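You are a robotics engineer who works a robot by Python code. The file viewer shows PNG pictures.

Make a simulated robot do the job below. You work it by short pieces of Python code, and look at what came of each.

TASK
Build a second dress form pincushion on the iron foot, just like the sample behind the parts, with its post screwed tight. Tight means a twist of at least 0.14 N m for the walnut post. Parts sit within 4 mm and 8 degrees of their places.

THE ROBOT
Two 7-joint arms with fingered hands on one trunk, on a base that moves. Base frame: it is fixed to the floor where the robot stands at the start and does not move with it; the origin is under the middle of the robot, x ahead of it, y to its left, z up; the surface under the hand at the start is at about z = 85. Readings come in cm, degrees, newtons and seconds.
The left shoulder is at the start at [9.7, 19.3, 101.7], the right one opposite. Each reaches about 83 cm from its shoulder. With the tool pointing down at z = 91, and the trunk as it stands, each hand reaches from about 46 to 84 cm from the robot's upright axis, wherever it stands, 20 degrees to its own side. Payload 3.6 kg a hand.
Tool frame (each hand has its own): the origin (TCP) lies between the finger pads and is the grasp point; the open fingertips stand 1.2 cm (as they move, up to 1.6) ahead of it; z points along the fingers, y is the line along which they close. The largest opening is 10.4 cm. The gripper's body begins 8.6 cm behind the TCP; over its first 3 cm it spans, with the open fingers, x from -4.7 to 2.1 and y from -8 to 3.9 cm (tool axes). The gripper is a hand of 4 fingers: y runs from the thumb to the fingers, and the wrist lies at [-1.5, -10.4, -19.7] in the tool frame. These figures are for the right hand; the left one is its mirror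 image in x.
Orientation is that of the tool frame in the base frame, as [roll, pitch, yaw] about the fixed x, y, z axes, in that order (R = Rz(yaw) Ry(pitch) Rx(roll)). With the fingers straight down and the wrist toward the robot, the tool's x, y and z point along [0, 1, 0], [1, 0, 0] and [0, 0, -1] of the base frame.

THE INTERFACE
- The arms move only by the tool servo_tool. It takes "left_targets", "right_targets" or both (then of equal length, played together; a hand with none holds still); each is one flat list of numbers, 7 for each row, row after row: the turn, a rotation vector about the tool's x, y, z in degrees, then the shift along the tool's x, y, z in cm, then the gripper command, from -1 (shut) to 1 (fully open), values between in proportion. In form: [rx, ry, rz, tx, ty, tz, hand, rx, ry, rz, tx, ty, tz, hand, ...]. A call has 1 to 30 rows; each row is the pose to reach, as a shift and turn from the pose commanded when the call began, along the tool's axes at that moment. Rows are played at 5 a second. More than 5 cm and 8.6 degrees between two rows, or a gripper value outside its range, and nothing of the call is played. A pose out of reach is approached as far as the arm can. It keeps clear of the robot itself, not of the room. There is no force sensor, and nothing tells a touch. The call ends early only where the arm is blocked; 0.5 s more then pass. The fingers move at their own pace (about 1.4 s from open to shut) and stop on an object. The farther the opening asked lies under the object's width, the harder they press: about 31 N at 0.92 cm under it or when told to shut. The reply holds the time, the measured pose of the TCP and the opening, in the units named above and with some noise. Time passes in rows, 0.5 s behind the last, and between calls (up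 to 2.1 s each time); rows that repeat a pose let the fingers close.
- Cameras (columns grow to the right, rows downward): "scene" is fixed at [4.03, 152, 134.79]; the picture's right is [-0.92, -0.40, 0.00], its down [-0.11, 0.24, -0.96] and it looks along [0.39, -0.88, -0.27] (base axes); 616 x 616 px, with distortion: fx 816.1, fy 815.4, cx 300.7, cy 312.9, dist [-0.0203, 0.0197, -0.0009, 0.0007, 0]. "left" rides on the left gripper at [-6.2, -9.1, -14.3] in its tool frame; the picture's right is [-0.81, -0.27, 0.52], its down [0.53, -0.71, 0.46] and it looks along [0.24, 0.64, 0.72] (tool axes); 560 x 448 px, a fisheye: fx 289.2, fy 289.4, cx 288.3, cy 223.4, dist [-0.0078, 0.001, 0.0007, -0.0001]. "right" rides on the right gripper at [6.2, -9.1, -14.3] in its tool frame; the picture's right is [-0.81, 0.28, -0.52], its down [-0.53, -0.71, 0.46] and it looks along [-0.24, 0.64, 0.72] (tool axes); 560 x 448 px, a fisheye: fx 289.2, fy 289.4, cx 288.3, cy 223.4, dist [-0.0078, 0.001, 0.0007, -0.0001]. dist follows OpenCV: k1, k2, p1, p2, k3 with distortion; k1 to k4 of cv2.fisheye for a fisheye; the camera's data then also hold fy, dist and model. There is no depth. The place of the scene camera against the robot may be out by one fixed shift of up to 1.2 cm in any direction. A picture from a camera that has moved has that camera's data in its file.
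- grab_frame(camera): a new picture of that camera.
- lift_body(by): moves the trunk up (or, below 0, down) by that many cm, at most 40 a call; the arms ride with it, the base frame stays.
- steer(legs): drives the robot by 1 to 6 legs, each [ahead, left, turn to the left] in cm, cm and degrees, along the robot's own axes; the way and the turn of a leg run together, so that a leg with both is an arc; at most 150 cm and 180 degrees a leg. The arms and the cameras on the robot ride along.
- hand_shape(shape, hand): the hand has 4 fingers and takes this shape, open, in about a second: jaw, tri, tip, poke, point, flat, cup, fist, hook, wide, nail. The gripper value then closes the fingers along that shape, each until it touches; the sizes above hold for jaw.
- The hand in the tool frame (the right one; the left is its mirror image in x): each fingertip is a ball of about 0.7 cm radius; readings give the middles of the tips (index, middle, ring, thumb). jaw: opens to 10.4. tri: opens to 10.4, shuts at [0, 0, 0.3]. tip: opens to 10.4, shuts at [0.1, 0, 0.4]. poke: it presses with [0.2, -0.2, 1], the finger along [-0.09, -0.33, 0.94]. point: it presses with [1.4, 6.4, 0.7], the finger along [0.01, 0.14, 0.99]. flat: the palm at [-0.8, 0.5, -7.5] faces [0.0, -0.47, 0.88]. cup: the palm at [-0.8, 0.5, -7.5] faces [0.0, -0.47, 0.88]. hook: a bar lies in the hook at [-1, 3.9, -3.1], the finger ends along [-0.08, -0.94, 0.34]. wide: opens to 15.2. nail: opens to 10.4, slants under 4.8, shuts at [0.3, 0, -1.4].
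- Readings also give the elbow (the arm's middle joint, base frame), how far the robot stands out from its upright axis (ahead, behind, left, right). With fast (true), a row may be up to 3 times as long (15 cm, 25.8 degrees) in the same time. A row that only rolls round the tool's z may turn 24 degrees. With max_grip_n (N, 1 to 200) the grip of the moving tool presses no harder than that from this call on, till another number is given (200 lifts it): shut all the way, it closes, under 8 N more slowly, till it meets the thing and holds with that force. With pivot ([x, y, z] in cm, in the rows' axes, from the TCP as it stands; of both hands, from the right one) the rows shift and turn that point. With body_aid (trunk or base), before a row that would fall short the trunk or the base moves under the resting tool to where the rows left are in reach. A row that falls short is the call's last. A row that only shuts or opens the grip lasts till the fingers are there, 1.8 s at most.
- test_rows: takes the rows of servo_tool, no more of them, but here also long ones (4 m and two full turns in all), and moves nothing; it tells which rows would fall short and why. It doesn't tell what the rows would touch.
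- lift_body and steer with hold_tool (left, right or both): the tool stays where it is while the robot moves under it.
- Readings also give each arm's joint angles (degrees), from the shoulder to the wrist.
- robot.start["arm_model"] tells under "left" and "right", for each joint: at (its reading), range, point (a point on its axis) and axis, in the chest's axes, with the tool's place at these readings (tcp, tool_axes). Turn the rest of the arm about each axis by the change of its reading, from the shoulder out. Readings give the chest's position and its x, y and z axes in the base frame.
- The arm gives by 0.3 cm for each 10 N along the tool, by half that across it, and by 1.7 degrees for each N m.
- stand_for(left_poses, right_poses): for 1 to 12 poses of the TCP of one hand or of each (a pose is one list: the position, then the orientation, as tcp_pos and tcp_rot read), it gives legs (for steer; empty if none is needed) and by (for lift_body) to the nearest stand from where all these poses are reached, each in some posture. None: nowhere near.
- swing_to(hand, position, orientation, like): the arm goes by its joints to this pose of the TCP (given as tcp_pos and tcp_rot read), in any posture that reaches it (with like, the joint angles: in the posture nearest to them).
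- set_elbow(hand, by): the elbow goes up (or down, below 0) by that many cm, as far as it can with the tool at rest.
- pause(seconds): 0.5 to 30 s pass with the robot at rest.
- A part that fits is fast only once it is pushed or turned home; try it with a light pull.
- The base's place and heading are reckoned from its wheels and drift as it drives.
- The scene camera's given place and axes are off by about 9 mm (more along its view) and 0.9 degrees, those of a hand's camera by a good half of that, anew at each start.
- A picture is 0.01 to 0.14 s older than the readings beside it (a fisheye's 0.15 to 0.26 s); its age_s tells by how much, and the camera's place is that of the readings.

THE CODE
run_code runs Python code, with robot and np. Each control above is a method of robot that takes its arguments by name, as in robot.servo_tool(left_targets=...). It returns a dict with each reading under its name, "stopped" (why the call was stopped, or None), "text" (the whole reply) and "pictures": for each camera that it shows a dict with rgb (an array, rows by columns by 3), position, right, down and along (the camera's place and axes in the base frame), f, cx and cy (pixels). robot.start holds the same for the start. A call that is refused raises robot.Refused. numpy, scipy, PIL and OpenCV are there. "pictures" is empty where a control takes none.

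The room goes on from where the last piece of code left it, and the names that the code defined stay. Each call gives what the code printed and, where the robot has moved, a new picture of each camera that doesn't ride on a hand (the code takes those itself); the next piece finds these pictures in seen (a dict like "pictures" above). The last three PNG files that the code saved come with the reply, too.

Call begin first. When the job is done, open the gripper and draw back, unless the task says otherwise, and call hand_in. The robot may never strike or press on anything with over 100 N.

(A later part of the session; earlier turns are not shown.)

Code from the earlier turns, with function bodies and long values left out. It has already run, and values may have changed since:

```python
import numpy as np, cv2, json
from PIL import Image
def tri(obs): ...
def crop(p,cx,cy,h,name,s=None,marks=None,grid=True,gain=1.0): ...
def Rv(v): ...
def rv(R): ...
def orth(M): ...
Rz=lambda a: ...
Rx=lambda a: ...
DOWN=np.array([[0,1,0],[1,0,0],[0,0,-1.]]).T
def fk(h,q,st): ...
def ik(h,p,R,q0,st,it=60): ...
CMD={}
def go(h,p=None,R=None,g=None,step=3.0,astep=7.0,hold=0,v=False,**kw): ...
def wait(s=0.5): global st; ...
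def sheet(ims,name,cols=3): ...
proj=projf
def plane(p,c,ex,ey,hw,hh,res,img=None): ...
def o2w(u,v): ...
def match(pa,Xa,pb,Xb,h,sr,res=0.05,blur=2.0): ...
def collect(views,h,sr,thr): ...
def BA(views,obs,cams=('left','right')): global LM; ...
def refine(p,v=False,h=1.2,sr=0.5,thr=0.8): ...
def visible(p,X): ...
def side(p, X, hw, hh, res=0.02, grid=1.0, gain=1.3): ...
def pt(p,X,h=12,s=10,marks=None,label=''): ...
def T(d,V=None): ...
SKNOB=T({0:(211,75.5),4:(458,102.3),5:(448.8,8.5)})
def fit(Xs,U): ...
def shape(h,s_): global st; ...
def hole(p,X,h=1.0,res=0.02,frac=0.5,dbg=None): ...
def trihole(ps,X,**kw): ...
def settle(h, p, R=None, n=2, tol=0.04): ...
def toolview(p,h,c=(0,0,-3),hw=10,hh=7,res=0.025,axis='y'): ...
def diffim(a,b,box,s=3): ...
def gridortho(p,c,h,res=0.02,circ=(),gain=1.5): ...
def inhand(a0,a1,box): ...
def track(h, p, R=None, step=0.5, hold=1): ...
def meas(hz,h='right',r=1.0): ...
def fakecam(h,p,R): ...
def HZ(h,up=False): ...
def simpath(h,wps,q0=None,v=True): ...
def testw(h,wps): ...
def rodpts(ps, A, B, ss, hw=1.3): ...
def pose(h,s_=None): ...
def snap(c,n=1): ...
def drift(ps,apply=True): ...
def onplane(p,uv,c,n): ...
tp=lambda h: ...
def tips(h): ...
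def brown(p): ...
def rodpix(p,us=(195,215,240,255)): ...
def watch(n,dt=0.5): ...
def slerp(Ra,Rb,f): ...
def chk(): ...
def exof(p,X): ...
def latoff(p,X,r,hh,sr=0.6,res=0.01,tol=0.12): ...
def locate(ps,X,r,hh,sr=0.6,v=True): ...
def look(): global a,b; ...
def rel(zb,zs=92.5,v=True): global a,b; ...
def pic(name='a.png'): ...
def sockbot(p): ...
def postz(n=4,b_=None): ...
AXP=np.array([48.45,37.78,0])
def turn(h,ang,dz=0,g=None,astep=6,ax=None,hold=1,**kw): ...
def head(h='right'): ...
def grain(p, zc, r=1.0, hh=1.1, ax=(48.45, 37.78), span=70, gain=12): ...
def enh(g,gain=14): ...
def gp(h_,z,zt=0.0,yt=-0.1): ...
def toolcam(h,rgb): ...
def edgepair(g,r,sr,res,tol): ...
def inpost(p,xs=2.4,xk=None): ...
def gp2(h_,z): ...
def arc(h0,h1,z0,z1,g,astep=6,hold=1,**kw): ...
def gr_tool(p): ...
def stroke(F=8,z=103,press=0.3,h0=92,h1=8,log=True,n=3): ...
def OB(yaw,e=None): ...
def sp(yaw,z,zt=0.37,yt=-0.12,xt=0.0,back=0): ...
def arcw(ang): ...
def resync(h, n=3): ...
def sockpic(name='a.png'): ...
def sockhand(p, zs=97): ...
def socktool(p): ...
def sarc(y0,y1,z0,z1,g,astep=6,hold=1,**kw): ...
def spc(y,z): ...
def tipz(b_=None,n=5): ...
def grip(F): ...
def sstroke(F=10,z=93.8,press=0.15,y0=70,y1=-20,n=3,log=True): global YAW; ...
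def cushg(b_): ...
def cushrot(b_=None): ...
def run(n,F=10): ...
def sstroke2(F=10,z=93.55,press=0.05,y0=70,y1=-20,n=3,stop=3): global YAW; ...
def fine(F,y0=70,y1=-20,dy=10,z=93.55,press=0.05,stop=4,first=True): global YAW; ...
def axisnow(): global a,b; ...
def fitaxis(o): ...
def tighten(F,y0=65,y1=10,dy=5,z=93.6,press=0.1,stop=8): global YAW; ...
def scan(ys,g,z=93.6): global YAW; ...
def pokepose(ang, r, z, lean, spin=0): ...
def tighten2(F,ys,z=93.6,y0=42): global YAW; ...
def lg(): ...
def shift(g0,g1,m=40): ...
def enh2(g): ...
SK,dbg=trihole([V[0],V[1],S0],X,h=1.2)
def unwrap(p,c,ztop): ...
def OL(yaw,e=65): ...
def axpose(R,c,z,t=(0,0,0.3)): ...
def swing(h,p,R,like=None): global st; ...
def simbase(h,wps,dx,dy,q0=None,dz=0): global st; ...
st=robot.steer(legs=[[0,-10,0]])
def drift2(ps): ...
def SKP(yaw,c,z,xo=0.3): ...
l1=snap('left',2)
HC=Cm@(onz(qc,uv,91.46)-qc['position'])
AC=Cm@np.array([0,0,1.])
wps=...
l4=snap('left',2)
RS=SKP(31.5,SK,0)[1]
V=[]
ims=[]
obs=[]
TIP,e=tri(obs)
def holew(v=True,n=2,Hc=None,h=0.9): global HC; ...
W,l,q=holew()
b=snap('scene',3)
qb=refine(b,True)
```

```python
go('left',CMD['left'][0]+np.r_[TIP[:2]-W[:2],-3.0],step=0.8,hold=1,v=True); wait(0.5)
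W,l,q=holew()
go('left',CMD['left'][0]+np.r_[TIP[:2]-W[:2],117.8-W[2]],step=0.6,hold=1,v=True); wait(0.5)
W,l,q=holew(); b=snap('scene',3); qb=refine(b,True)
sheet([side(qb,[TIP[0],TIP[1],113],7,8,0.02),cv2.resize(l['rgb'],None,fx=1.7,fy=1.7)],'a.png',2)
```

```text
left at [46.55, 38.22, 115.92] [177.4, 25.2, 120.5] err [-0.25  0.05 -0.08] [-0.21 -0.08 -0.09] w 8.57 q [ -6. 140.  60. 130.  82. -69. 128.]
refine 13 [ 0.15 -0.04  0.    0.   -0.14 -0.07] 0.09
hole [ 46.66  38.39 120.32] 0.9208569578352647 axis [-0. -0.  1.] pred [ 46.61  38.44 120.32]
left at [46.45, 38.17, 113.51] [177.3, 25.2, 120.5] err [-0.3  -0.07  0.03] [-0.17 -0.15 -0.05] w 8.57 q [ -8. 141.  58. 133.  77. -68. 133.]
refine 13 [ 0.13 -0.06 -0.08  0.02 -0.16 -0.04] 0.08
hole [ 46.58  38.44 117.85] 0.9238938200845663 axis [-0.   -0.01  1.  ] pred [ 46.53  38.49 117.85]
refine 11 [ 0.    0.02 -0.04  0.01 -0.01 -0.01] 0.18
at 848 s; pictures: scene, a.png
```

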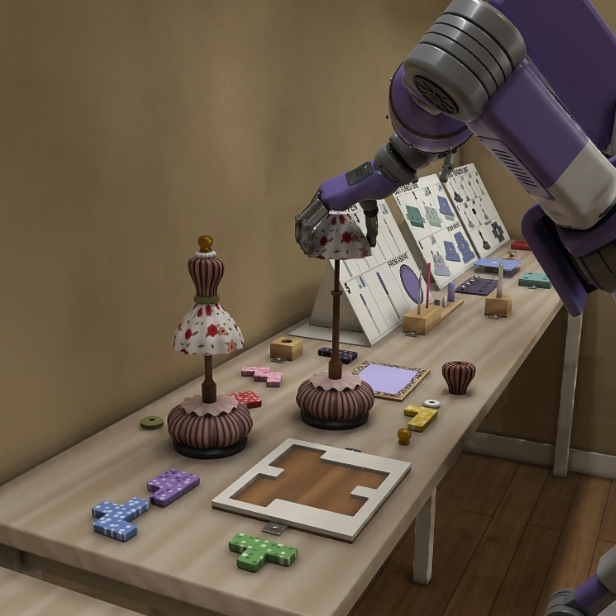

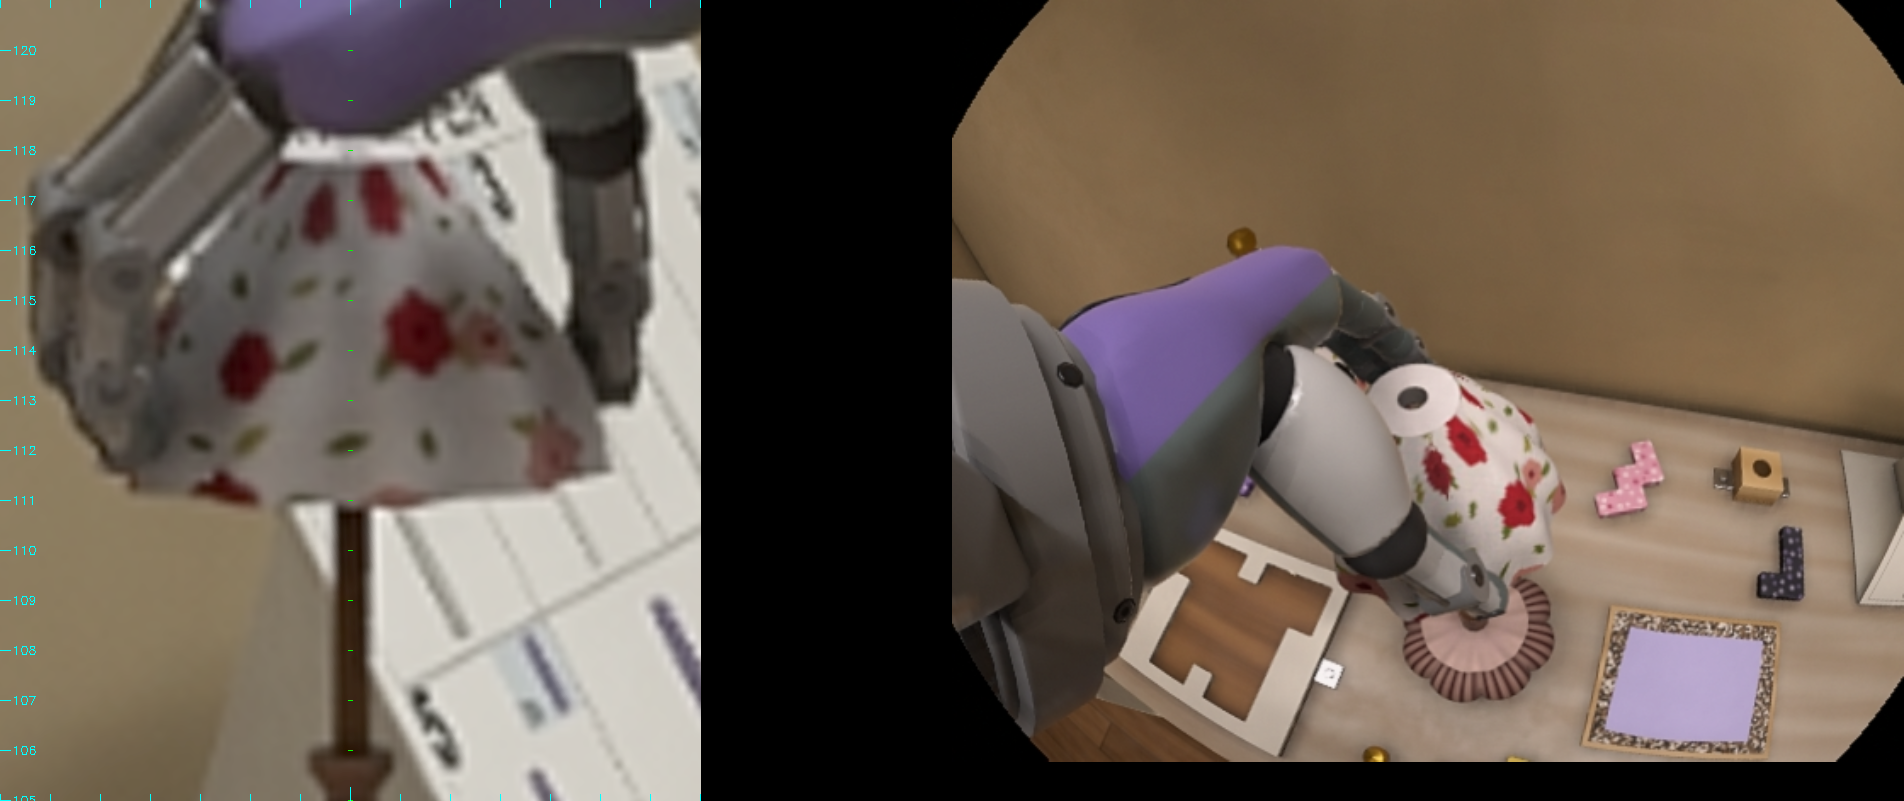

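```python
lref=l
def down(dz,corr=True,tgt=None,boxes=((250,218,292,250),(310,270,355,320))):
    global W,l,q
    tgt=TIP if tgt is None else tgt
    d=np.clip(tgt[:2]-W[:2],-0.1,0.1) if corr else np.zeros(2)
    go('left',CMD['left'][0]+np.r_[d,-dz],step=0.3,hold=1); wait(0.5)
    W,l,q=holew(False); print('hole',W,[inhand(lref,l,bx) for bx in boxes],st['left_gripper_width'])
ims=[]
TG=TIP+[0.02,0.01,0]
for dz in [1.0,0.9,0.4,0.4]:
    down(dz,tgt=TG); ims.append(crop(l,270,234,35,None,s=6))
    if np.abs(inhand(lref,l,(310,270,355,320))[:2]).max()>2.2: break
sheet(ims,'a.png',4)
```

```text
hole [ 46.62  38.72 116.8 ] [array([-3.15,  0.85,  0.99]), array([-0.84, -0.67,  0.98])] 8.51
hole [ 46.63  38.58 115.93] [array([-2.94,  0.56,  0.98]), array([-0.83, -0.82,  0.98])] 8.62
hole [ 46.77  38.42 115.46] [array([-0.61, -0.14,  0.99]), array([-0.59, -0.2 ,  0.99])] 8.64
hole [ 46.6   38.47 115.12] [array([-0.59, -0.1 ,  0.99]), array([-0.59, -0.2 ,  0.99])] 8.64
at 854 s; pictures: scene, a.png
```

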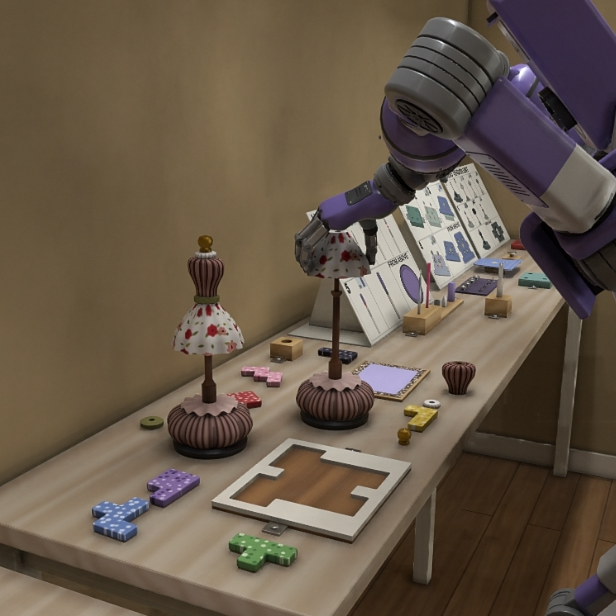

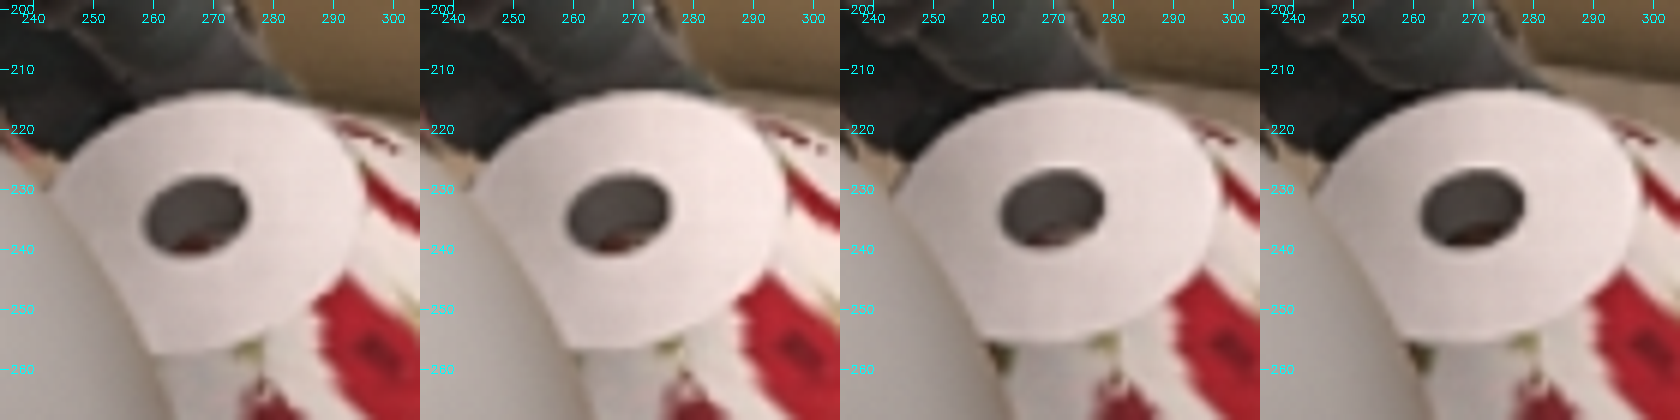

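```python
ims=[]
for dz in [0.3,0.3,0.3,0.4]:
    down(dz,tgt=TG); ims.append(crop(l,270,234,35,None,s=6))
    if np.abs(inhand(lref,l,(310,270,355,320))[:2]).max()>2.2: break
sheet(ims,'a.png',4)
```

```text
hole [ 46.62  38.48 114.8 ] [array([-0.6 , -0.11,  0.99]), array([-0.59, -0.2 ,  0.99])] 8.64
hole [ 46.64  38.48 114.46] [array([-0.6 , -0.13,  0.99]), array([-0.6 , -0.2 ,  0.99])] 8.64
hole [ 46.73  38.44 114.22] [array([-1.14, -0.28,  0.98]), array([-0.73, -0.24,  0.99])] 8.64
hole [ 46.68  38.56 113.81] [array([-0.35, -0.88,  0.86]), array([-0.56, -0.16,  0.98])] 8.64
at 859 s; pictures: scene, a.png
```

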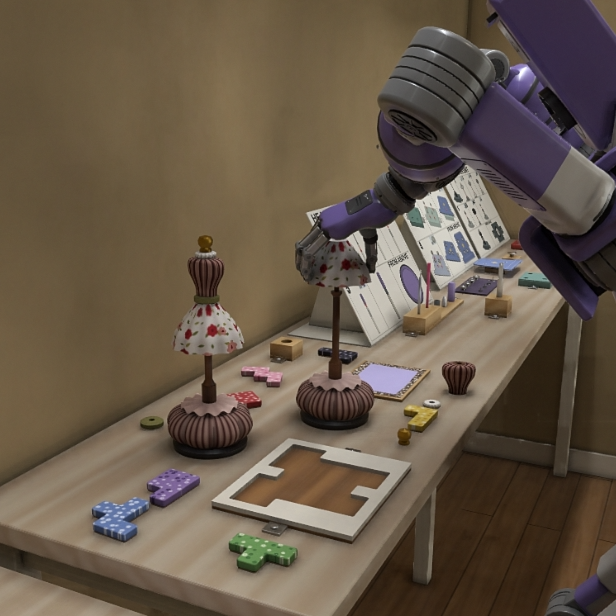

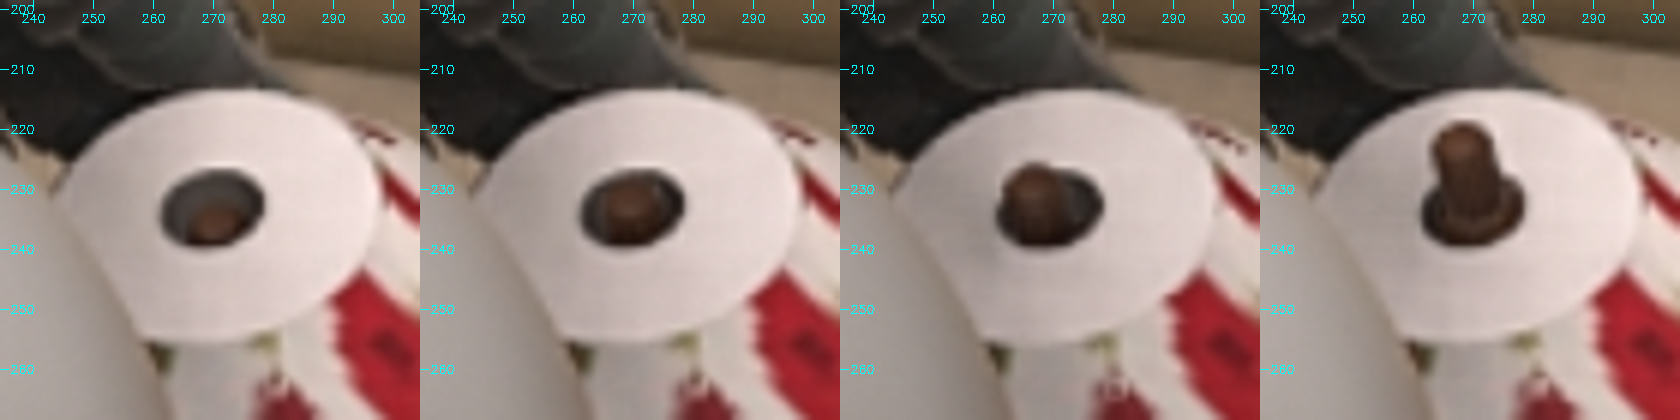

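```python
PM=pose('left')[0].copy(); print(PM)
def campt(q,Hc): return q['position']+np.array([q['right'],q['down'],q['along']]).T@Hc
X0=campt(q,HC); print(X0)
def slide(dz,ref):
    global l,q
    X=campt(q,HC); d=np.clip((ref-X)[:2]*0.7,-0.08,0.08)
    go('left',CMD['left'][0]+np.r_[d,-dz],step=0.4,hold=1); wait(0.5)
    l=snap('left',1); q=refine(l); X=campt(q,HC); print(X,pose('left')[0],inhand(lref,l,(310,270,355,320)),st['left_gripper_width'])
ims=[]; REF=np.array([46.61,38.48,0])
for dz in [1,1,1,1]:
    slide(dz,REF); ims.append(crop(l,260,200,70,None,s=3))
    if np.abs(inhand(lref,l,(310,270,355,320))[:2]).max()>3: break
sheet(ims,'a.png',4)
```

```text
[ 46.68  38.12 109.6 ]
[ 46.47  38.51 113.81]
[ 46.59  38.51 112.81] [ 46.69  38.1  108.51] [-0.61 -0.16  0.99] 8.64
[ 46.61  38.42 111.82] [ 46.75  38.14 107.61] [-0.8  -0.22  0.99] 8.56
[ 46.55  38.58 110.76] [ 46.63  38.35 106.54] [-0.61 -0.4   0.98] 8.52
[ 46.67  38.48 109.73] [ 46.77  38.09 105.54] [-0.85 -0.59  0.99] 8.52
at 865 s; pictures: scene, a.png
```

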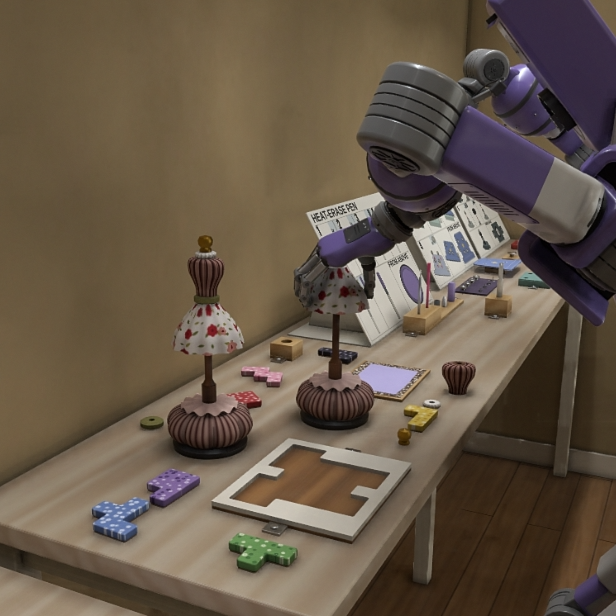

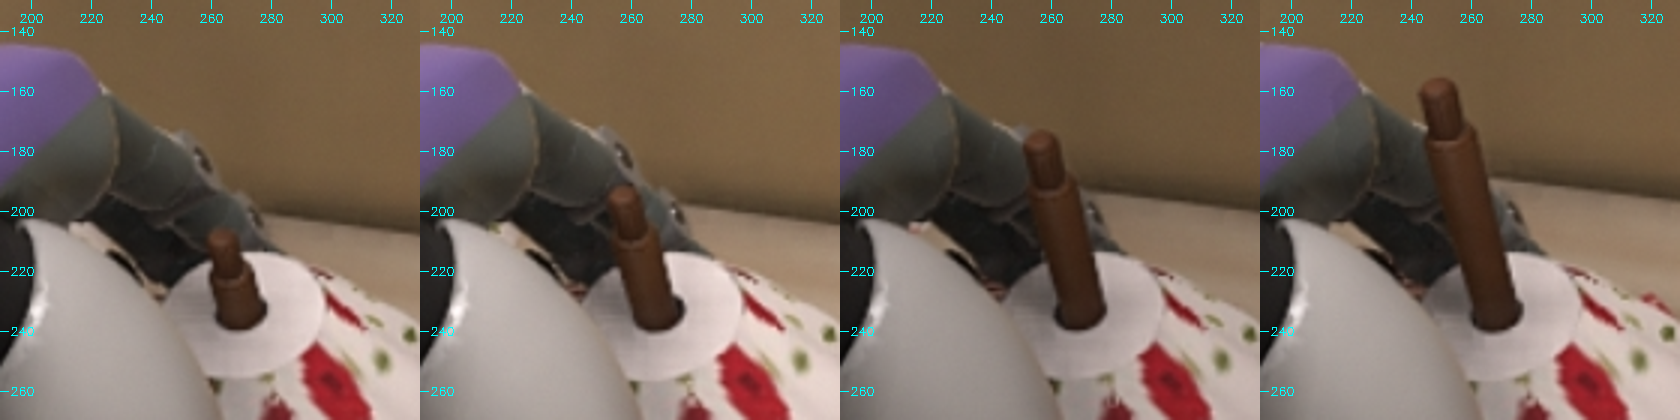

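```python
ims=[]
for dz in [1,0.9,0.5,0.3]:
    slide(dz,REF); ims.append(crop(l,260,180,90,None,s=2))
    if np.abs(inhand(lref,l,(310,270,355,320))[:2]).max()>3: break
b=snap('scene',3); qb=refine(b,True)
sheet(ims,'a.png',4)
sheet([side(qb,[TIP[0],TIP[1],104],8,8,0.02),side(qb,[SKNOB[0],SKNOB[1],104],8,8,0.02)],'b.png',2); print(st['left_joint angles'])
```

```text
[ 46.64  38.44 108.71] [ 46.8   38.1  104.46] [-0.84 -0.6   0.99] 8.52
[ 46.58  38.55 107.78] [ 46.75  38.13 103.51] [-0.73 -0.53  0.98] 8.52
[ 46.53  38.42 107.29] [ 46.74  38.06 103.09] [-0.85 -0.59  0.99] 8.52
[ 46.66  38.43 107.06] [ 46.77  38.13 102.66] [-0.84 -0.6   0.99] 8.52
refine 11 [ 0.    0.02 -0.04  0.01 -0.01 -0.01] 0.19
[-32.0, 138.9, 61.4, 138.3, 53.0, -76.9, 143.7]
at 870 s; pictures: scene, a.png, b.png
```

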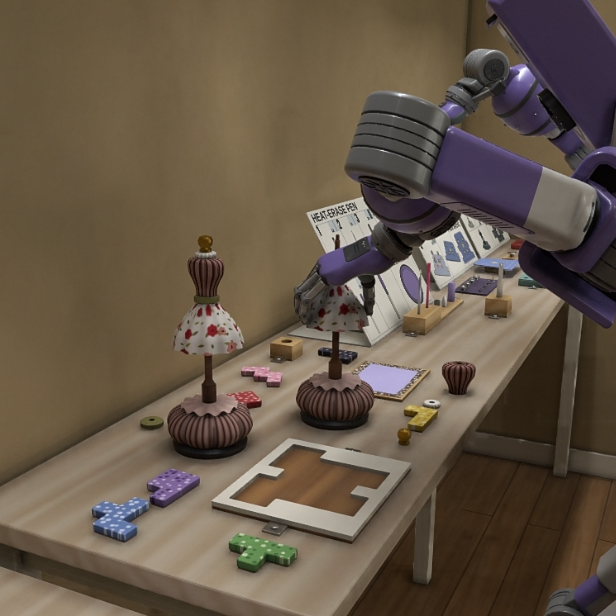

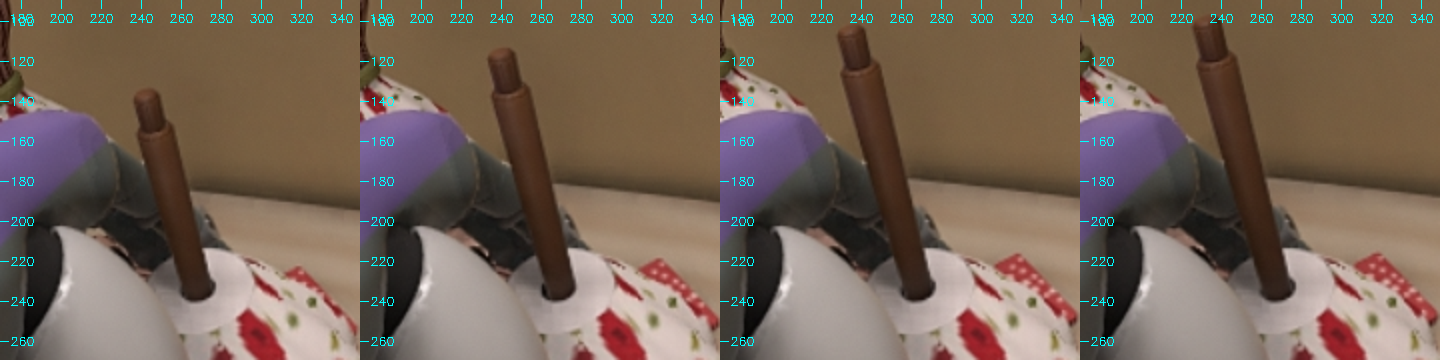

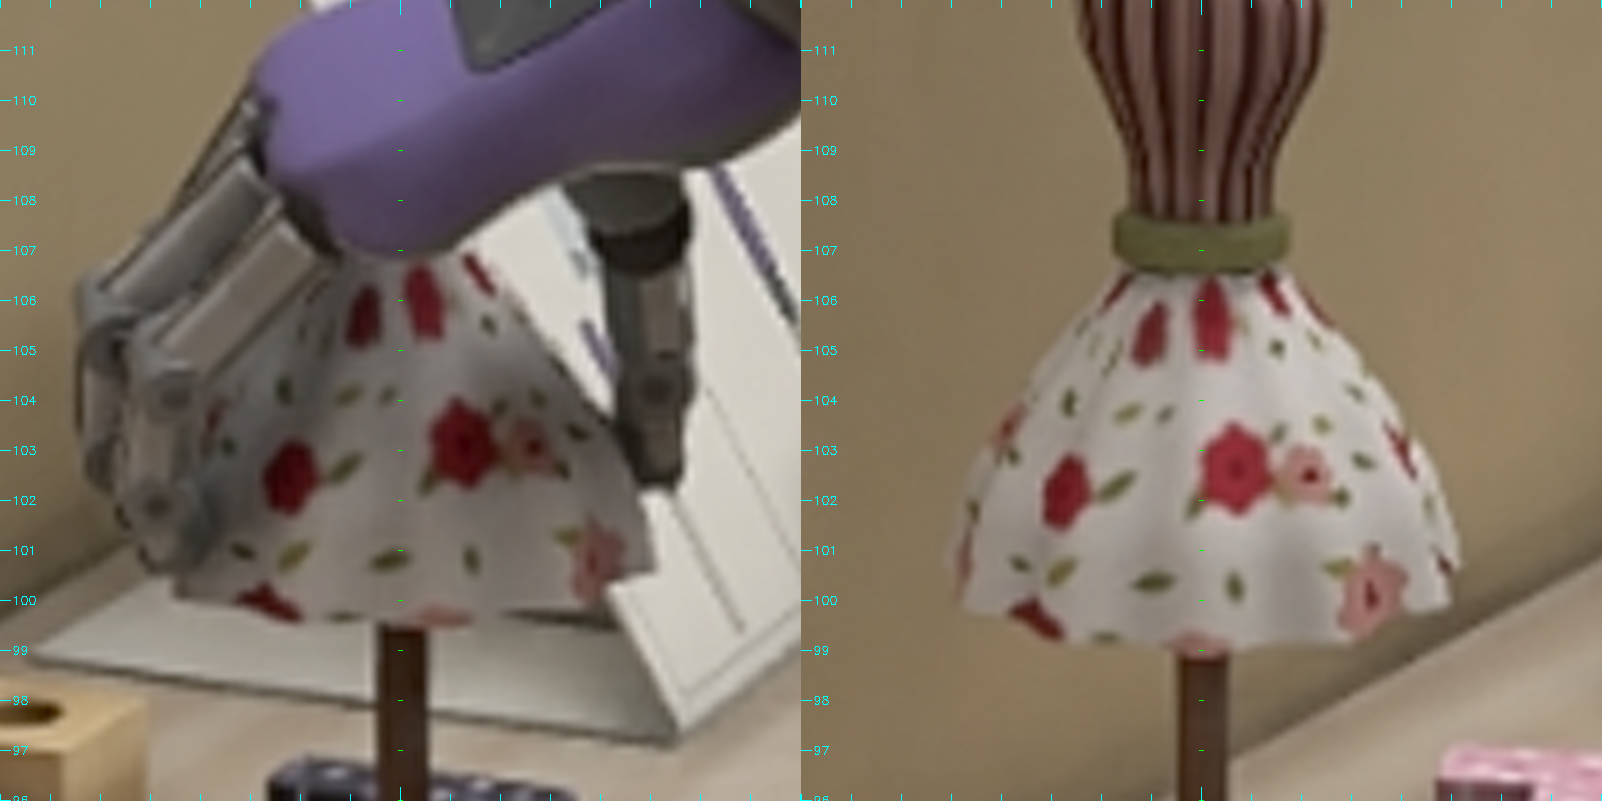

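```python
slide(0.22,REF)
go('left',g=0.45,hold=3,v=True); wait(0.5)
l=snap('left',2); print(inhand(lref,l,(310,270,355,320)))
p0=CMD['left'][0].copy()
go('left',p0+[0,0,6],step=1.0); go('left',p0+[0,0.5,17],step=1.5,v=True)
go('left',[44,52,121],step=2,v=True); wait(0.5)
l=snap('left',2); b=snap('scene',3); qb=refine(b,True)
Image.fromarray(cv2.resize(l['rgb'],None,fx=2,fy=2,interpolation=cv2.INTER_CUBIC)).save('a.png')
sheet([side(qb,[TIP[0],TIP[1],108],8,9,0.02),side(qb,[SKNOB[0],SKNOB[1],108],8,9,0.02)],'b.png',2)
```

```text
[ 46.65  38.44 106.83] [ 46.83  38.09 102.6 ] [-0.85 -0.6   0.99] 8.52
left at [46.67, 38.21, 102.61] [177.2, 25.3, 120.4] err [-0.12  0.08  0.05] [-0.21 -0.28 -0.11] w 10.94 q [-32. 139.  61. 138.  53. -77. 144.]
[-1.36  0.8   0.98]
left at [46.47, 38.67, 119.48] [177.4, 25.2, 120.7] err [-0.31  0.04 -0.08] [-0.21 -0.08  0.11] w 10.94 q [-14. 136.  74. 126.  84. -80. 121.]
left at [43.55, 52.28, 120.87] [177.3, 24.8, 120.3] err [-0.25  0.17 -0.13] [ 0.18  0.05 -0.25] w 10.94 q [ -7. 109.  73. 130.  87. -84.  98.]
refine 11 [-0.    0.02 -0.04  0.01 -0.   -0.01] 0.19
at 880 s; pictures: scene, a.png, b.png
```

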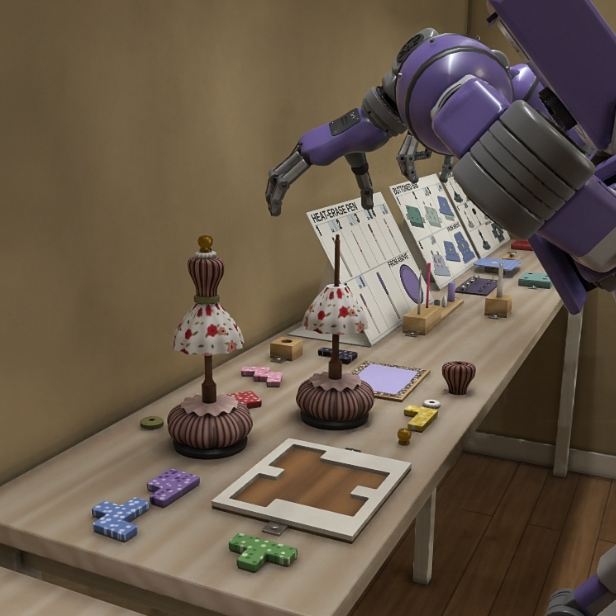

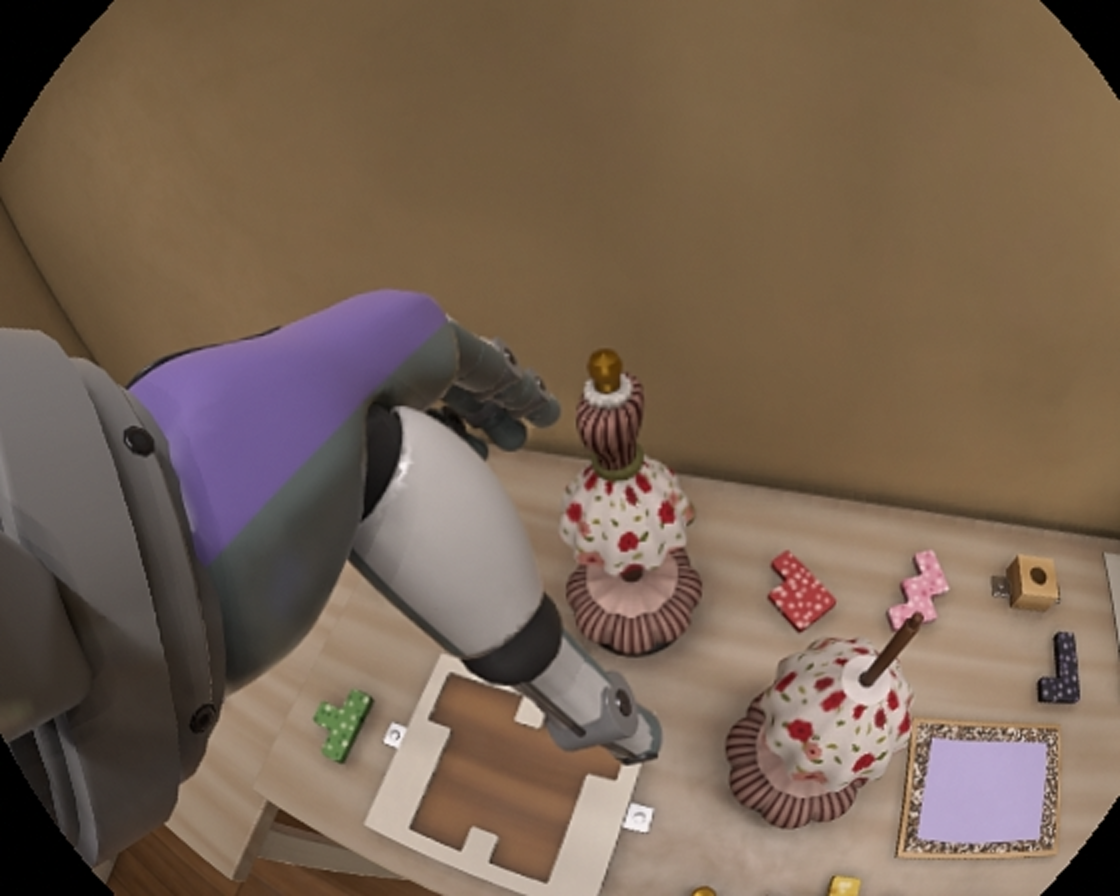

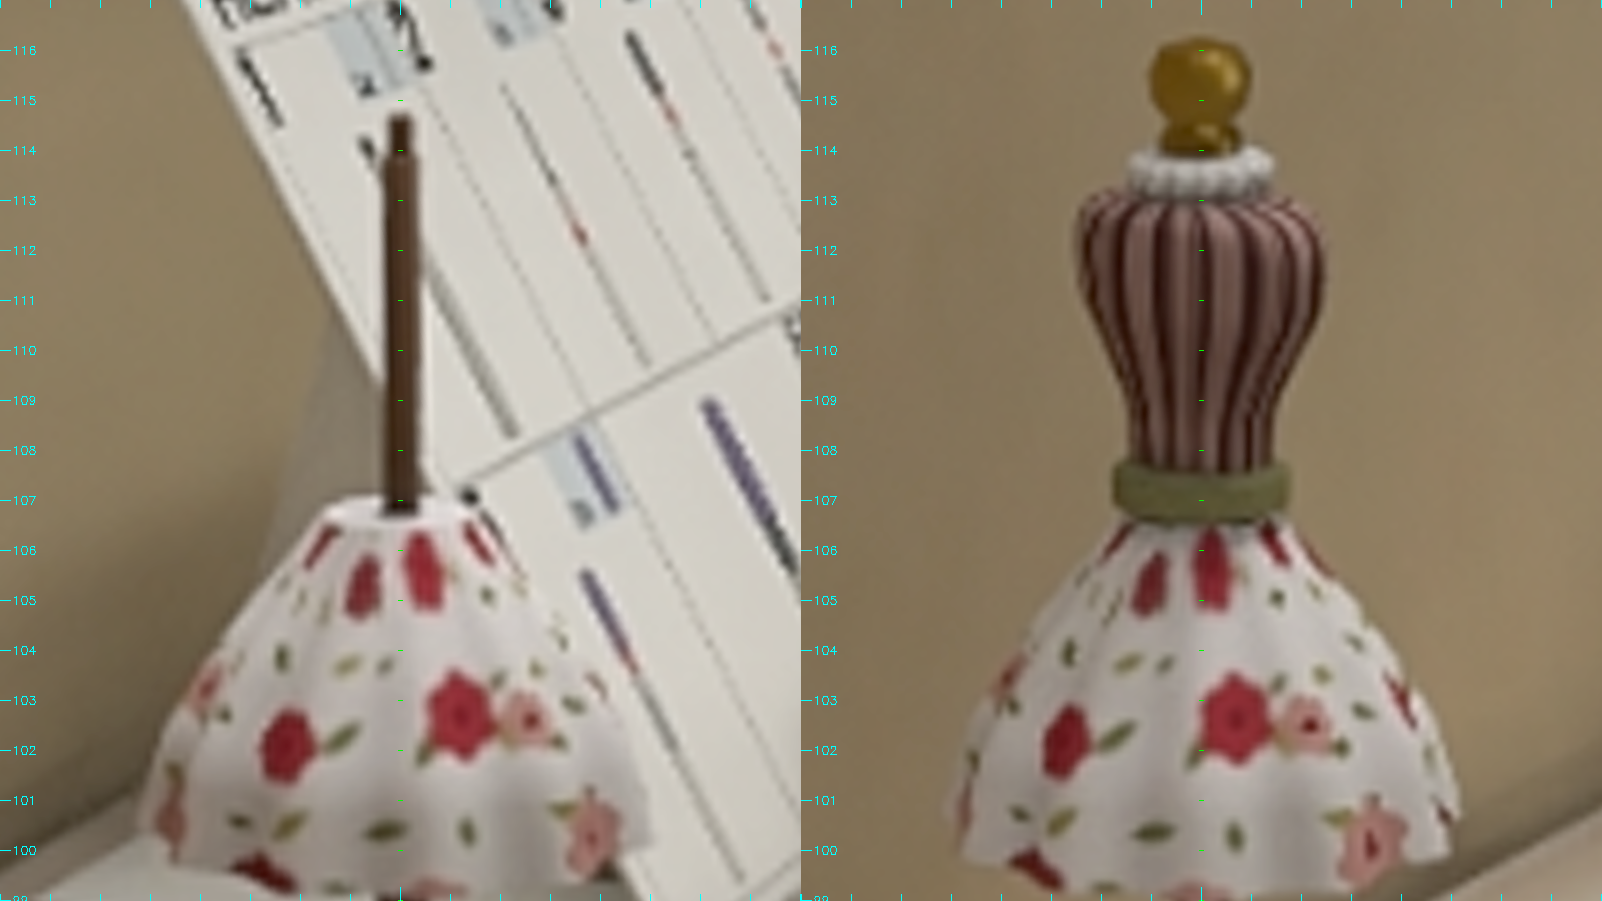

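```python
print(st['text'])
print([ (j['range']) for j in robot.start['arm_model']['left']['joints']] if 'joints' in robot.start['arm_model']['left'] else robot.start['arm_model']['left'])
q=refine(l,True)
Image.fromarray(gridortho(q,[68,50,85.3],20,0.05)).save('a.png')
```

```text
time: 880.0
left_tcp_pos: [43.54, 52.25, 120.9]
left_tcp_rot: [177.2, 24.8, 120.5]
left_gripper_width: 10.94
left_shape: wide
left_fingertips: [[-0.51, 6.25, 0.17], [1.03, 6.36, 0.17], [2.77, 6.13, -0.25], [-0.04, -6.17, -0.03]]
left_joint angles: [-6.5, 109.3, 72.7, 130.5, 86.8, -84.3, 97.8]
left_elbow: [14.1, 77.51, 128.22]
right_tcp_pos: [42.95, 0.51, 119.84]
right_tcp_rot: [-179.8, 0.1, 119.8]
right_gripper_width: 4.18
right_shape: tri
right_fingertips: [[0.94, 2.8, 0.33], [-0.83, 2.81, 0.36], [-2.49, -0.72, -5.63], [0.0, -2.84, 0.24]]
right_joint angles: [151.0, 77.5, -85.7, 110.7, 106.4, -85.2, 8.9]
right_elbow: [14.71, -19.22, 123.61]
trunk travel left (down, up): [-41.2, 12.4]
robot x, y, heading: [-0.07, 29.76, 0.4]
stands out: [50.7, 26.0, 54.6, 55.6]
chest position: [4.69, 29.65, 119.07]
chest axes: [[0.8901, 0.0053, -0.4557], [-0.0059, 1.0, 0.0], [0.4557, 0.0027, 0.8901]]
{'at': [74.11, 122.69, 8.52, 99.49, 123.61, -92.01, 12.59], 'range': [[-66.0, 170.0], [-23.0, 147.0], [-147.0, 147.0], [2.0, 144.0], [-164.0, 164.0], [-115.0, 115.0], [-172.0, 172.0]], 'point': [[2.0, 12.46, 0.0], [2.0, 19.26, 0.0], [-2.86, 27.14, 1.38], [-13.77, 45.28, 7.49], [-13.03, 45.66, 17.12], [-8.44, 41.4, 35.67], [-3.15, 41.4, 34.16]], 'axis': [[0.0, -1.0, 0.0], [0.2739, 0.0, 0.9618], [0.5195, -0.8416, -0.1479], [0.8411, 0.5342, -0.0854], [-0.2344, 0.2177, -0.9474], [-0.0595, -0.976, -0.2095], [-0.9615, -0.0004, 0.2748]], 'slides': [False, False, False, False, False, False, False], 'tcp': [11.78, 39.91,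 26.22], 'tool_axes': [[-0.0004, 1.0, 0.0], [0.7981, 0.0003, 0.6025], [0.6025, 0.0002, -0.7981]]}
refine 12 [ 0.09 -0.06 -0.01  0.02 -0.21 -0.1 ] 0.11
at 880 s; pictures: a.png
```

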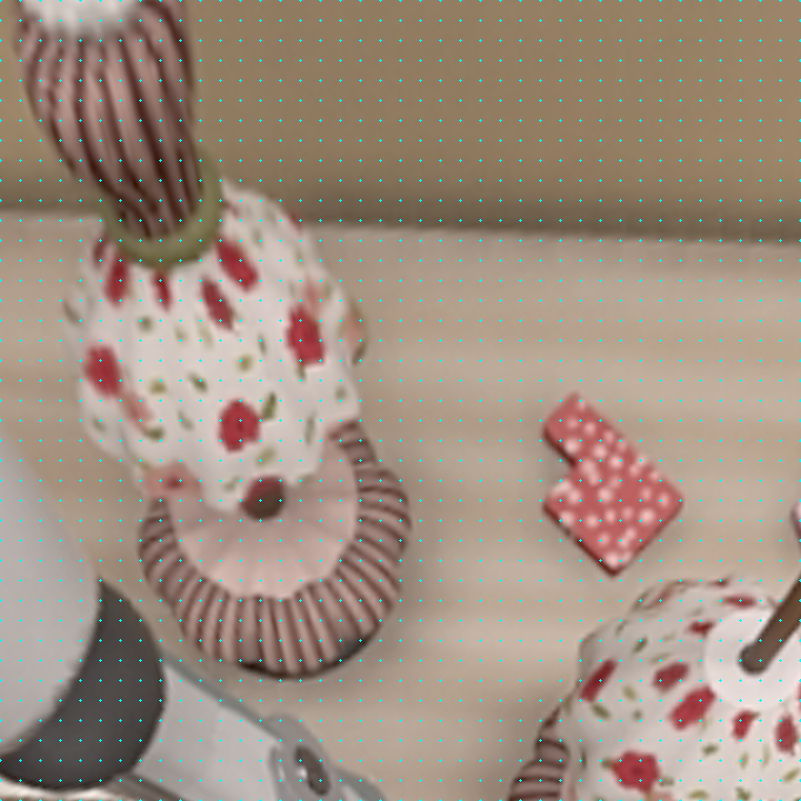

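```python
def prof(z):  # radius of a finished form at height z
    return np.interp(z,[85,86,89,92,93,96,100.4,100.6,103,106.8,108,111.5,113.4,114,116.3,116.4],[5,5.5,6.2,5,1,0.6,0.6,5.1,4.3,1.8,1.6,2.9,1.8,1,1,0])
ZZ=np.linspace(85,116.3,64); RR=prof(ZZ)
def dform(P,c):
    P=np.atleast_2d(P); r=np.hypot(P[:,0]-c[0],P[:,1]-c[1])
    return np.sqrt(np.maximum(r[:,None]-RR[None],0)**2+(P[:,2:3]-ZZ[None])**2).min(1)
wallx=lambda y:76.5+0.04*(y-53.45)
def body(h,q,s_):
    p,R,pts,_=fk(h,q,s_); m=1 if h=='right' else -1
    sh,el,wr=pts[1],pts[3],pts[5]; out=[]
    for t in np.linspace(0,1,6): out.append((sh+(el-sh)*t,5.5,'upper'))
    for t,r in zip(np.linspace(0,1,7),[5.5,5,5.5,6.2,5.8,4.5,4]): out.append((el+(wr-el)*t,r,'fore'))
    out.append((pts[6],4,'wrist'))
    for a,r,n in [((6.2,-9.1,-14.3),2.0,'cam'),((-1.5,-7,-16),3.8,'hand'),((-2.5,-3,-11),2.2,'palm'),((-2.7,2,-8),2,'palm'),((0.4,2,-8),2,'palm'),((0,-5,-9),2.2,'thumb')]:
        out.append((p+R@(np.array(a)*[m,1,1]),r,n))
    return out
def clear(h,q,s_,forms=(SKNOB,AXP)):
    B=body(h,q,s_); P=np.array([b[0] for b in B]); r=np.array([b[1] for b in B])
    d=np.min([dform(P,c) for c in forms],0)-r; w=wallx(P[:,1])-P[:,0]-r
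    return round(d.min(),1),B[d.argmin()][2],round(w.min(),1),B[w.argmin()][2]
def shifted(dx,dy,dz=0,turn=0):
    s2=dict(st); c0=np.array([st['robot x, y, heading'][0],st['robot x, y, heading'][1],0]); Rt=Rz(turn)
    s2['chest position']=list(c0+Rt@(np.array(st['chest position'])-c0)+[dx,dy,dz]); s2['chest axes']=(np.array(st['chest axes'])@Rt.T).tolist(); return s2
def TL(yaw,t): return Rz(yaw)@Rx(-t)@DOWN   # left hand, t>0 index up
q0=np.array(st['left_joint angles'])
for dx,dy,turn in [(7,15,0),(7,25,0),(7,35,0),(7,25,-20),(7,35,-20),(7,45,-30)]:
    s2=shifted(dx,dy,0,turn)
    for yaw,t in [(-70,0),(-80,0),(-90,0),(-90,-5),(-100,-5)]:
        q=q0.copy()
        for p,R in [((55,75,115),TL(0,10)),((62,70,105),TL(-45,0)),((70,62,95),TL(yaw,t)),((71,53.45,86.2),TL(yaw,t))]:
            q,e=ik('left',np.array(p,float),R,q,s2)
        print(dx,dy,turn,yaw,t,q.round(),round(e,1),clear('left',q,s2),fk('left',q,s2)[2][3].round())
```

```text
7 15 0 -70 0 [-64. 145.  68.  73. 126. -33. -52.] 4.1 (np.float64(-0.8), 'cam', np.float64(3.8), 'palm') [ 40.  80. 117.]
7 15 0 -80 0 [-64. 145.  69.  72. 132. -37. -66.] 5.1 (np.float64(0.7), 'cam', np.float64(4.7), 'palm') [ 40.  80. 117.]
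7 15 0 -90 0 [-64. 145.  69.  71. 135. -42. -77.] 6.1 (np.float64(1.1), 'wrist', np.float64(5.9), 'palm') [ 40.  80. 117.]
7 15 0 -90 -5 [-64. 145.  69.  72. 134. -39. -78.] 5.1 (np.float64(0.6), 'wrist', np.float64(5.8), 'palm') [ 40.  80. 117.]
7 15 0 -100 -5 [-64. 145.  69.  71. 136. -44. -88.] 6.2 (np.float64(0.9), 'wrist', np.float64(7.0), 'palm') [ 40.  80. 117.]
7 25 0 -70 0 [-64. 145.  70.  86. 108. -22. -30.] 8.8 (np.float64(2.0), 'palm', np.float64(6.9), 'palm') [ 40.  90. 117.]
7 25 0 -80 0 [-64. 145.  70.  84. 119. -25. -49.] 9.5 (np.float64(1.9), 'palm', np.float64(7.7), 'palm') [ 40.  90. 117.]
7 25 0 -90 0 [-64. 145.  70.  83. 126. -29. -63.] 10.3 (np.float64(1.5), 'palm', np.float64(8.6), 'palm') [ 40.  90. 117.]
7 25 0 -90 -5 [-64. 145.  70.  84. 122. -26. -63.] 9.6 (np.float64(1.3), 'palm', np.float64(8.7), 'palm') [ 40.  90. 117.]
7 25 0 -100 -5 [-64. 145.  71.  83. 128. -31. -76.] 10.4 (np.float64(0.7), 'palm', np.float64(9.7), 'palm') [ 40.  90. 117.]
7 35 0 -70 0 [-64. 145.  71.  95.  85. -17.  -5.] 15.2 (np.float64(1.7), 'palm', np.float64(10.3), 'palm') [ 40. 100. 117.]
7 35 0 -80 0 [-64. 145.  71.  95.  93. -17. -20.] 15.5 (np.float64(1.2), 'palm', np.float64(10.7), 'palm') [ 40. 100. 117.]
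7 35 0 -90 0 [-64. 145.  72.  94. 106. -18. -41.] 16.2 (np.float64(1.0), 'palm', np.float64(11.6), 'palm') [ 40. 100. 117.]
7 35 0 -90 -5 [-64. 145.  71.  95. 102. -16. -39.] 15.6 (np.float64(0.9), 'palm', np.float64(11.9), 'palm') [ 40. 100. 117.]
7 35 0 -100 -5 [-64. 145.  71.  91. 129. -20. -74.] 16.3 (np.float64(1.9), 'palm', np.float64(12.2), 'palm') [ 40. 100. 117.]
7 25 -20 -70 0 [-58. 137.  57.  75. 130. -31. -43.] 0.0 (np.float64(-1.6), 'cam', np.float64(0.2), 'palm') [ 49.  81. 119.]
7 25 -20 -80 0 [-61. 139.  60.  68. 138. -39. -60.] 0.0 (np.float64(-0.1), 'cam', np.float64(0.4), 'palm') [ 49.  80. 118.]
7 25 -20 -90 0 [-63. 141.  62.  61. 144. -48. -74.] 0.0 (np.float64(1.7), 'cam', np.float64(0.3), 'wrist') [ 50.  78. 117.]
7 25 -20 -90 -5 [-61. 139.  61.  68. 139. -41. -72.] 0.0 (np.float64(1.2), 'cam', np.float64(1.4), 'palm') [ 49.  80. 118.]
7 25 -20 -100 -5 [-63. 142.  63.  60. 144. -51. -85.] 0.0 (np.float64(3.0), 'cam', np.float64(0.3), 'fore') [ 50.  78. 117.]
7 35 -20 -70 0 [-64. 145.  68.  73. 110. -30. -22.] 1.6 (np.float64(-1.3), 'cam', np.float64(1.3), 'palm') [ 50.  86. 117.]
7 35 -20 -80 0 [-64. 145.  68.  71. 122. -32. -42.] 2.3 (np.float64(0.5), 'cam', np.float64(2.0), 'palm') [ 50.  86. 117.]
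7 35 -20 -90 0 [-64. 145.  68.  69. 131. -36. -58.] 3.2 (np.float64(2.3), 'cam', np.float64(2.9), 'palm') [ 50.  86. 117.]
7 35 -20 -90 -5 [-64. 145.  68.  71. 125. -34. -55.] 2.4 (np.float64(1.9), 'cam', np.float64(3.1), 'palm') [ 50.  86. 117.]
7 35 -20 -100 -5 [-64. 145.  68.  69. 133. -38. -70.] 3.3 (np.float64(2.4), 'palm', np.float64(3.6), 'wrist') [ 50.  86. 117.]
7 45 -30 -70 0 [-64. 145.  67.  71. 103. -28.  -9.] 1.6 (np.float64(-1.1), 'cam', np.float64(1.1), 'palm') [ 53.  88. 117.]
7 45 -30 -80 0 [-64. 145.  67.  68. 118. -30. -31.] 2.2 (np.float64(0.8), 'cam', np.float64(1.7), 'palm') [ 53.  88. 117.]
7 45 -30 -90 0 [-64. 145.  67.  66. 128. -34. -49.] 3.0 (np.float64(2.6), 'cam', np.float64(2.5), 'palm') [ 53.  88. 116.]
7 45 -30 -90 -5 [-64. 145.  67.  68. 121. -31. -45.] 2.3 (np.float64(2.2), 'cam', np.float64(2.8), 'palm') [ 53.  88. 117.]
7 45 -30 -100 -5 [-64. 145.  67.  66. 131. -35. -62.] 3.0 (np.float64(2.6), 'palm', np.float64(3.1), 'wrist') [ 53.  88. 117.]
at 880 s; pictures: none, as the robot has not moved
```

```python
print(robot.start['chest position'],robot.start['chest axes'],robot.start['trunk travel left (down, up)'],robot.start['stands out'])
def stand(x,y,turn,f):
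    # f=0: trunk as now, f=1: as at the start
    b=st['robot x, y, heading']; Rb=Rz(b[2])
    c1=Rb.T@(np.array(st['chest position'])-[b[0],b[1],0]); A1=Rb.T@orth(np.array(st['chest axes']).T)
    c0=np.array(robot.start['chest position']); A0=orth(np.array(robot.start['chest axes']).T)
    c=c1+(c0-c1)*f; A=Rv(rv(A0@A1.T)*f)@A1; Rt=Rz(turn)
    s2=dict(st); s2['chest position']=list(Rt@c+[x,y,0]); s2['chest axes']=(Rt@A).T.tolist(); return s2
for f in [0.5,1]:
  for x,y,turn in [(7,50,0),(7,60,0),(0,60,-25),(5,70,-25),(5,80,-35)]:
    s2=stand(x,y,turn,f)
    for yaw,t in [(-85,0),(-95,-3)]:
        q=q0.copy()
        for p,R in [((55,80,110),TL(0,10)),((62,72,105),TL(-45,0)),((70,62,95),TL(yaw,t)),((71,53.45,86.2),TL(yaw,t))]:
            q,e=ik('left',np.array(p,float),R,q,s2)
        c=clear('left',q,s2); print(f,x,y,turn,yaw,t,q.round(),round(e,1),[str(a) for a in c],fk('left',q,s2)[2][3].round(),fk('left',q,s2)[2][1].round())
```

```text
[8.12, 0.03, 102.91] [[0.7983, 0.0, -0.6023], [0.0, 1.0, 0.0], [0.6023, 0.0, 0.7983]] [-24.5, 29.2] [49.6, 29.2, 52.4, 32.3]
0.5 7 50 0 -85 0 [-53. 145.  71.  73. 127. -44. -53.] 8.1 ['3.3', 'palm', '2.4', 'palm'] [ 42.  85. 111.] [ 15.  69. 110.]
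0.5 7 50 0 -95 -3 [-53. 145.  71.  75. 131. -45. -67.] 7.5 ['1.1', 'palm', '4.5', 'palm'] [ 42.  85. 112.] [ 15.  69. 110.]
0.5 7 60 0 -85 0 [-64. 145.  87.  87. 106. -36. -39.] 18.3 ['1.2', 'palm', '6.6', 'palm'] [ 42.  95. 107.] [ 15.  79. 110.]
0.5 7 60 0 -95 -3 [-64. 145. 105.  86.  95. -48. -46.] 10.5 ['3.6', 'palm', '4.6', 'palm'] [ 42.  95. 108.] [ 15.  79. 110.]
0.5 0 60 -25 -85 0 [-53. 143.  68.  49. 139. -58. -64.] 0.0 ['0.8', 'cam', '0.6', 'palm'] [ 47.  78. 111.] [ 15.  74. 110.]
0.5 0 60 -25 -95 -3 [-56. 145.  73.  44. 138. -64. -75.] 0.0 ['2.3', 'cam', '0.5', 'wrist'] [ 47.  77. 110.] [ 15.  74. 110.]
0.5 5 70 -25 -85 0 [-56. 145.  77.  64. 120. -48. -40.] 0.9 ['1.6', 'cam', '0.4', 'palm'] [ 52.  87. 110.] [ 20.  84. 110.]
0.5 5 70 -25 -95 -3 [-54. 145.  73.  63. 127. -49. -54.] 3.2 ['3.6', 'cam', '1.0', 'wrist'] [ 52.  87. 111.] [ 20.  84. 110.]
0.5 5 80 -35 -85 0 [-57. 145.  78.  59. 116. -47. -34.] 0.8 ['1.6', 'cam', '0.3', 'palm'] [ 54.  88. 110.] [ 23.  91. 110.]
0.5 5 80 -35 -95 -3 [-55. 145.  74.  58. 124. -47. -48.] 3.0 ['3.6', 'cam', '0.8', 'wrist'] [ 54.  88. 111.] [ 23.  91. 110.]
1 7 50 0 -85 0 [-57. 145. 106.  70. 104. -68. -41.] 8.9 ['5.4', 'cam', '-0.2', 'palm'] [ 44.  85. 101.] [ 17.  69. 102.]
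1 7 50 0 -95 -3 [-58. 145. 107.  71. 105. -70. -52.] 8.9 ['5.0', 'palm', '1.1', 'palm'] [ 44.  85. 100.] [ 17.  69. 102.]
1 7 60 0 -85 0 [-48. 145.  88.  76. 107. -50. -27.] 16.9 ['10.2', 'palm', '-0.9', 'palm'] [ 44.  95. 104.] [ 17.  79. 102.]
1 7 60 0 -95 -3 [-40. 145.  74.  75. 121. -46. -40.] 18.7 ['10.5', 'palm', '-0.6', 'palm'] [ 43.  95. 107.] [ 17.  79. 102.]
1 0 60 -25 -85 0 [-41. 138.  74.  57. 131. -64. -54.] 0.0 ['0.8', 'cam', '0.6', 'palm'] [ 47.  80. 106.] [ 17.  73. 102.]
1 0 60 -25 -95 -3 [-42. 140.  75.  53. 133. -69. -66.] 0.0 ['2.3', 'cam', '0.5', 'wrist'] [ 48.  79. 106.] [ 17.  73. 102.]
1 5 70 -25 -85 0 [-43. 145.  80.  66. 120. -58. -36.] 0.0 ['0.8', 'cam', '0.6', 'palm'] [ 53.  86. 106.] [ 22.  83. 102.]
1 5 70 -25 -95 -3 [-47. 145.  87.  65. 118. -62. -46.] 0.4 ['2.4', 'cam', '0.7', 'wrist'] [ 53.  86. 104.] [ 22.  83. 102.]
1 5 80 -35 -85 0 [-43. 145.  78.  62. 118. -56. -30.] 0.0 ['0.8', 'cam', '0.6', 'palm'] [ 55.  88. 106.] [ 24.  90. 102.]
1 5 80 -35 -95 -3 [-49. 145.  90.  60. 112. -62. -41.] 0.2 ['2.3', 'cam', '0.6', 'wrist'] [ 55.  87. 104.] [ 24.  90. 102.]
at 880 s; pictures: none, as the robot has not moved
```

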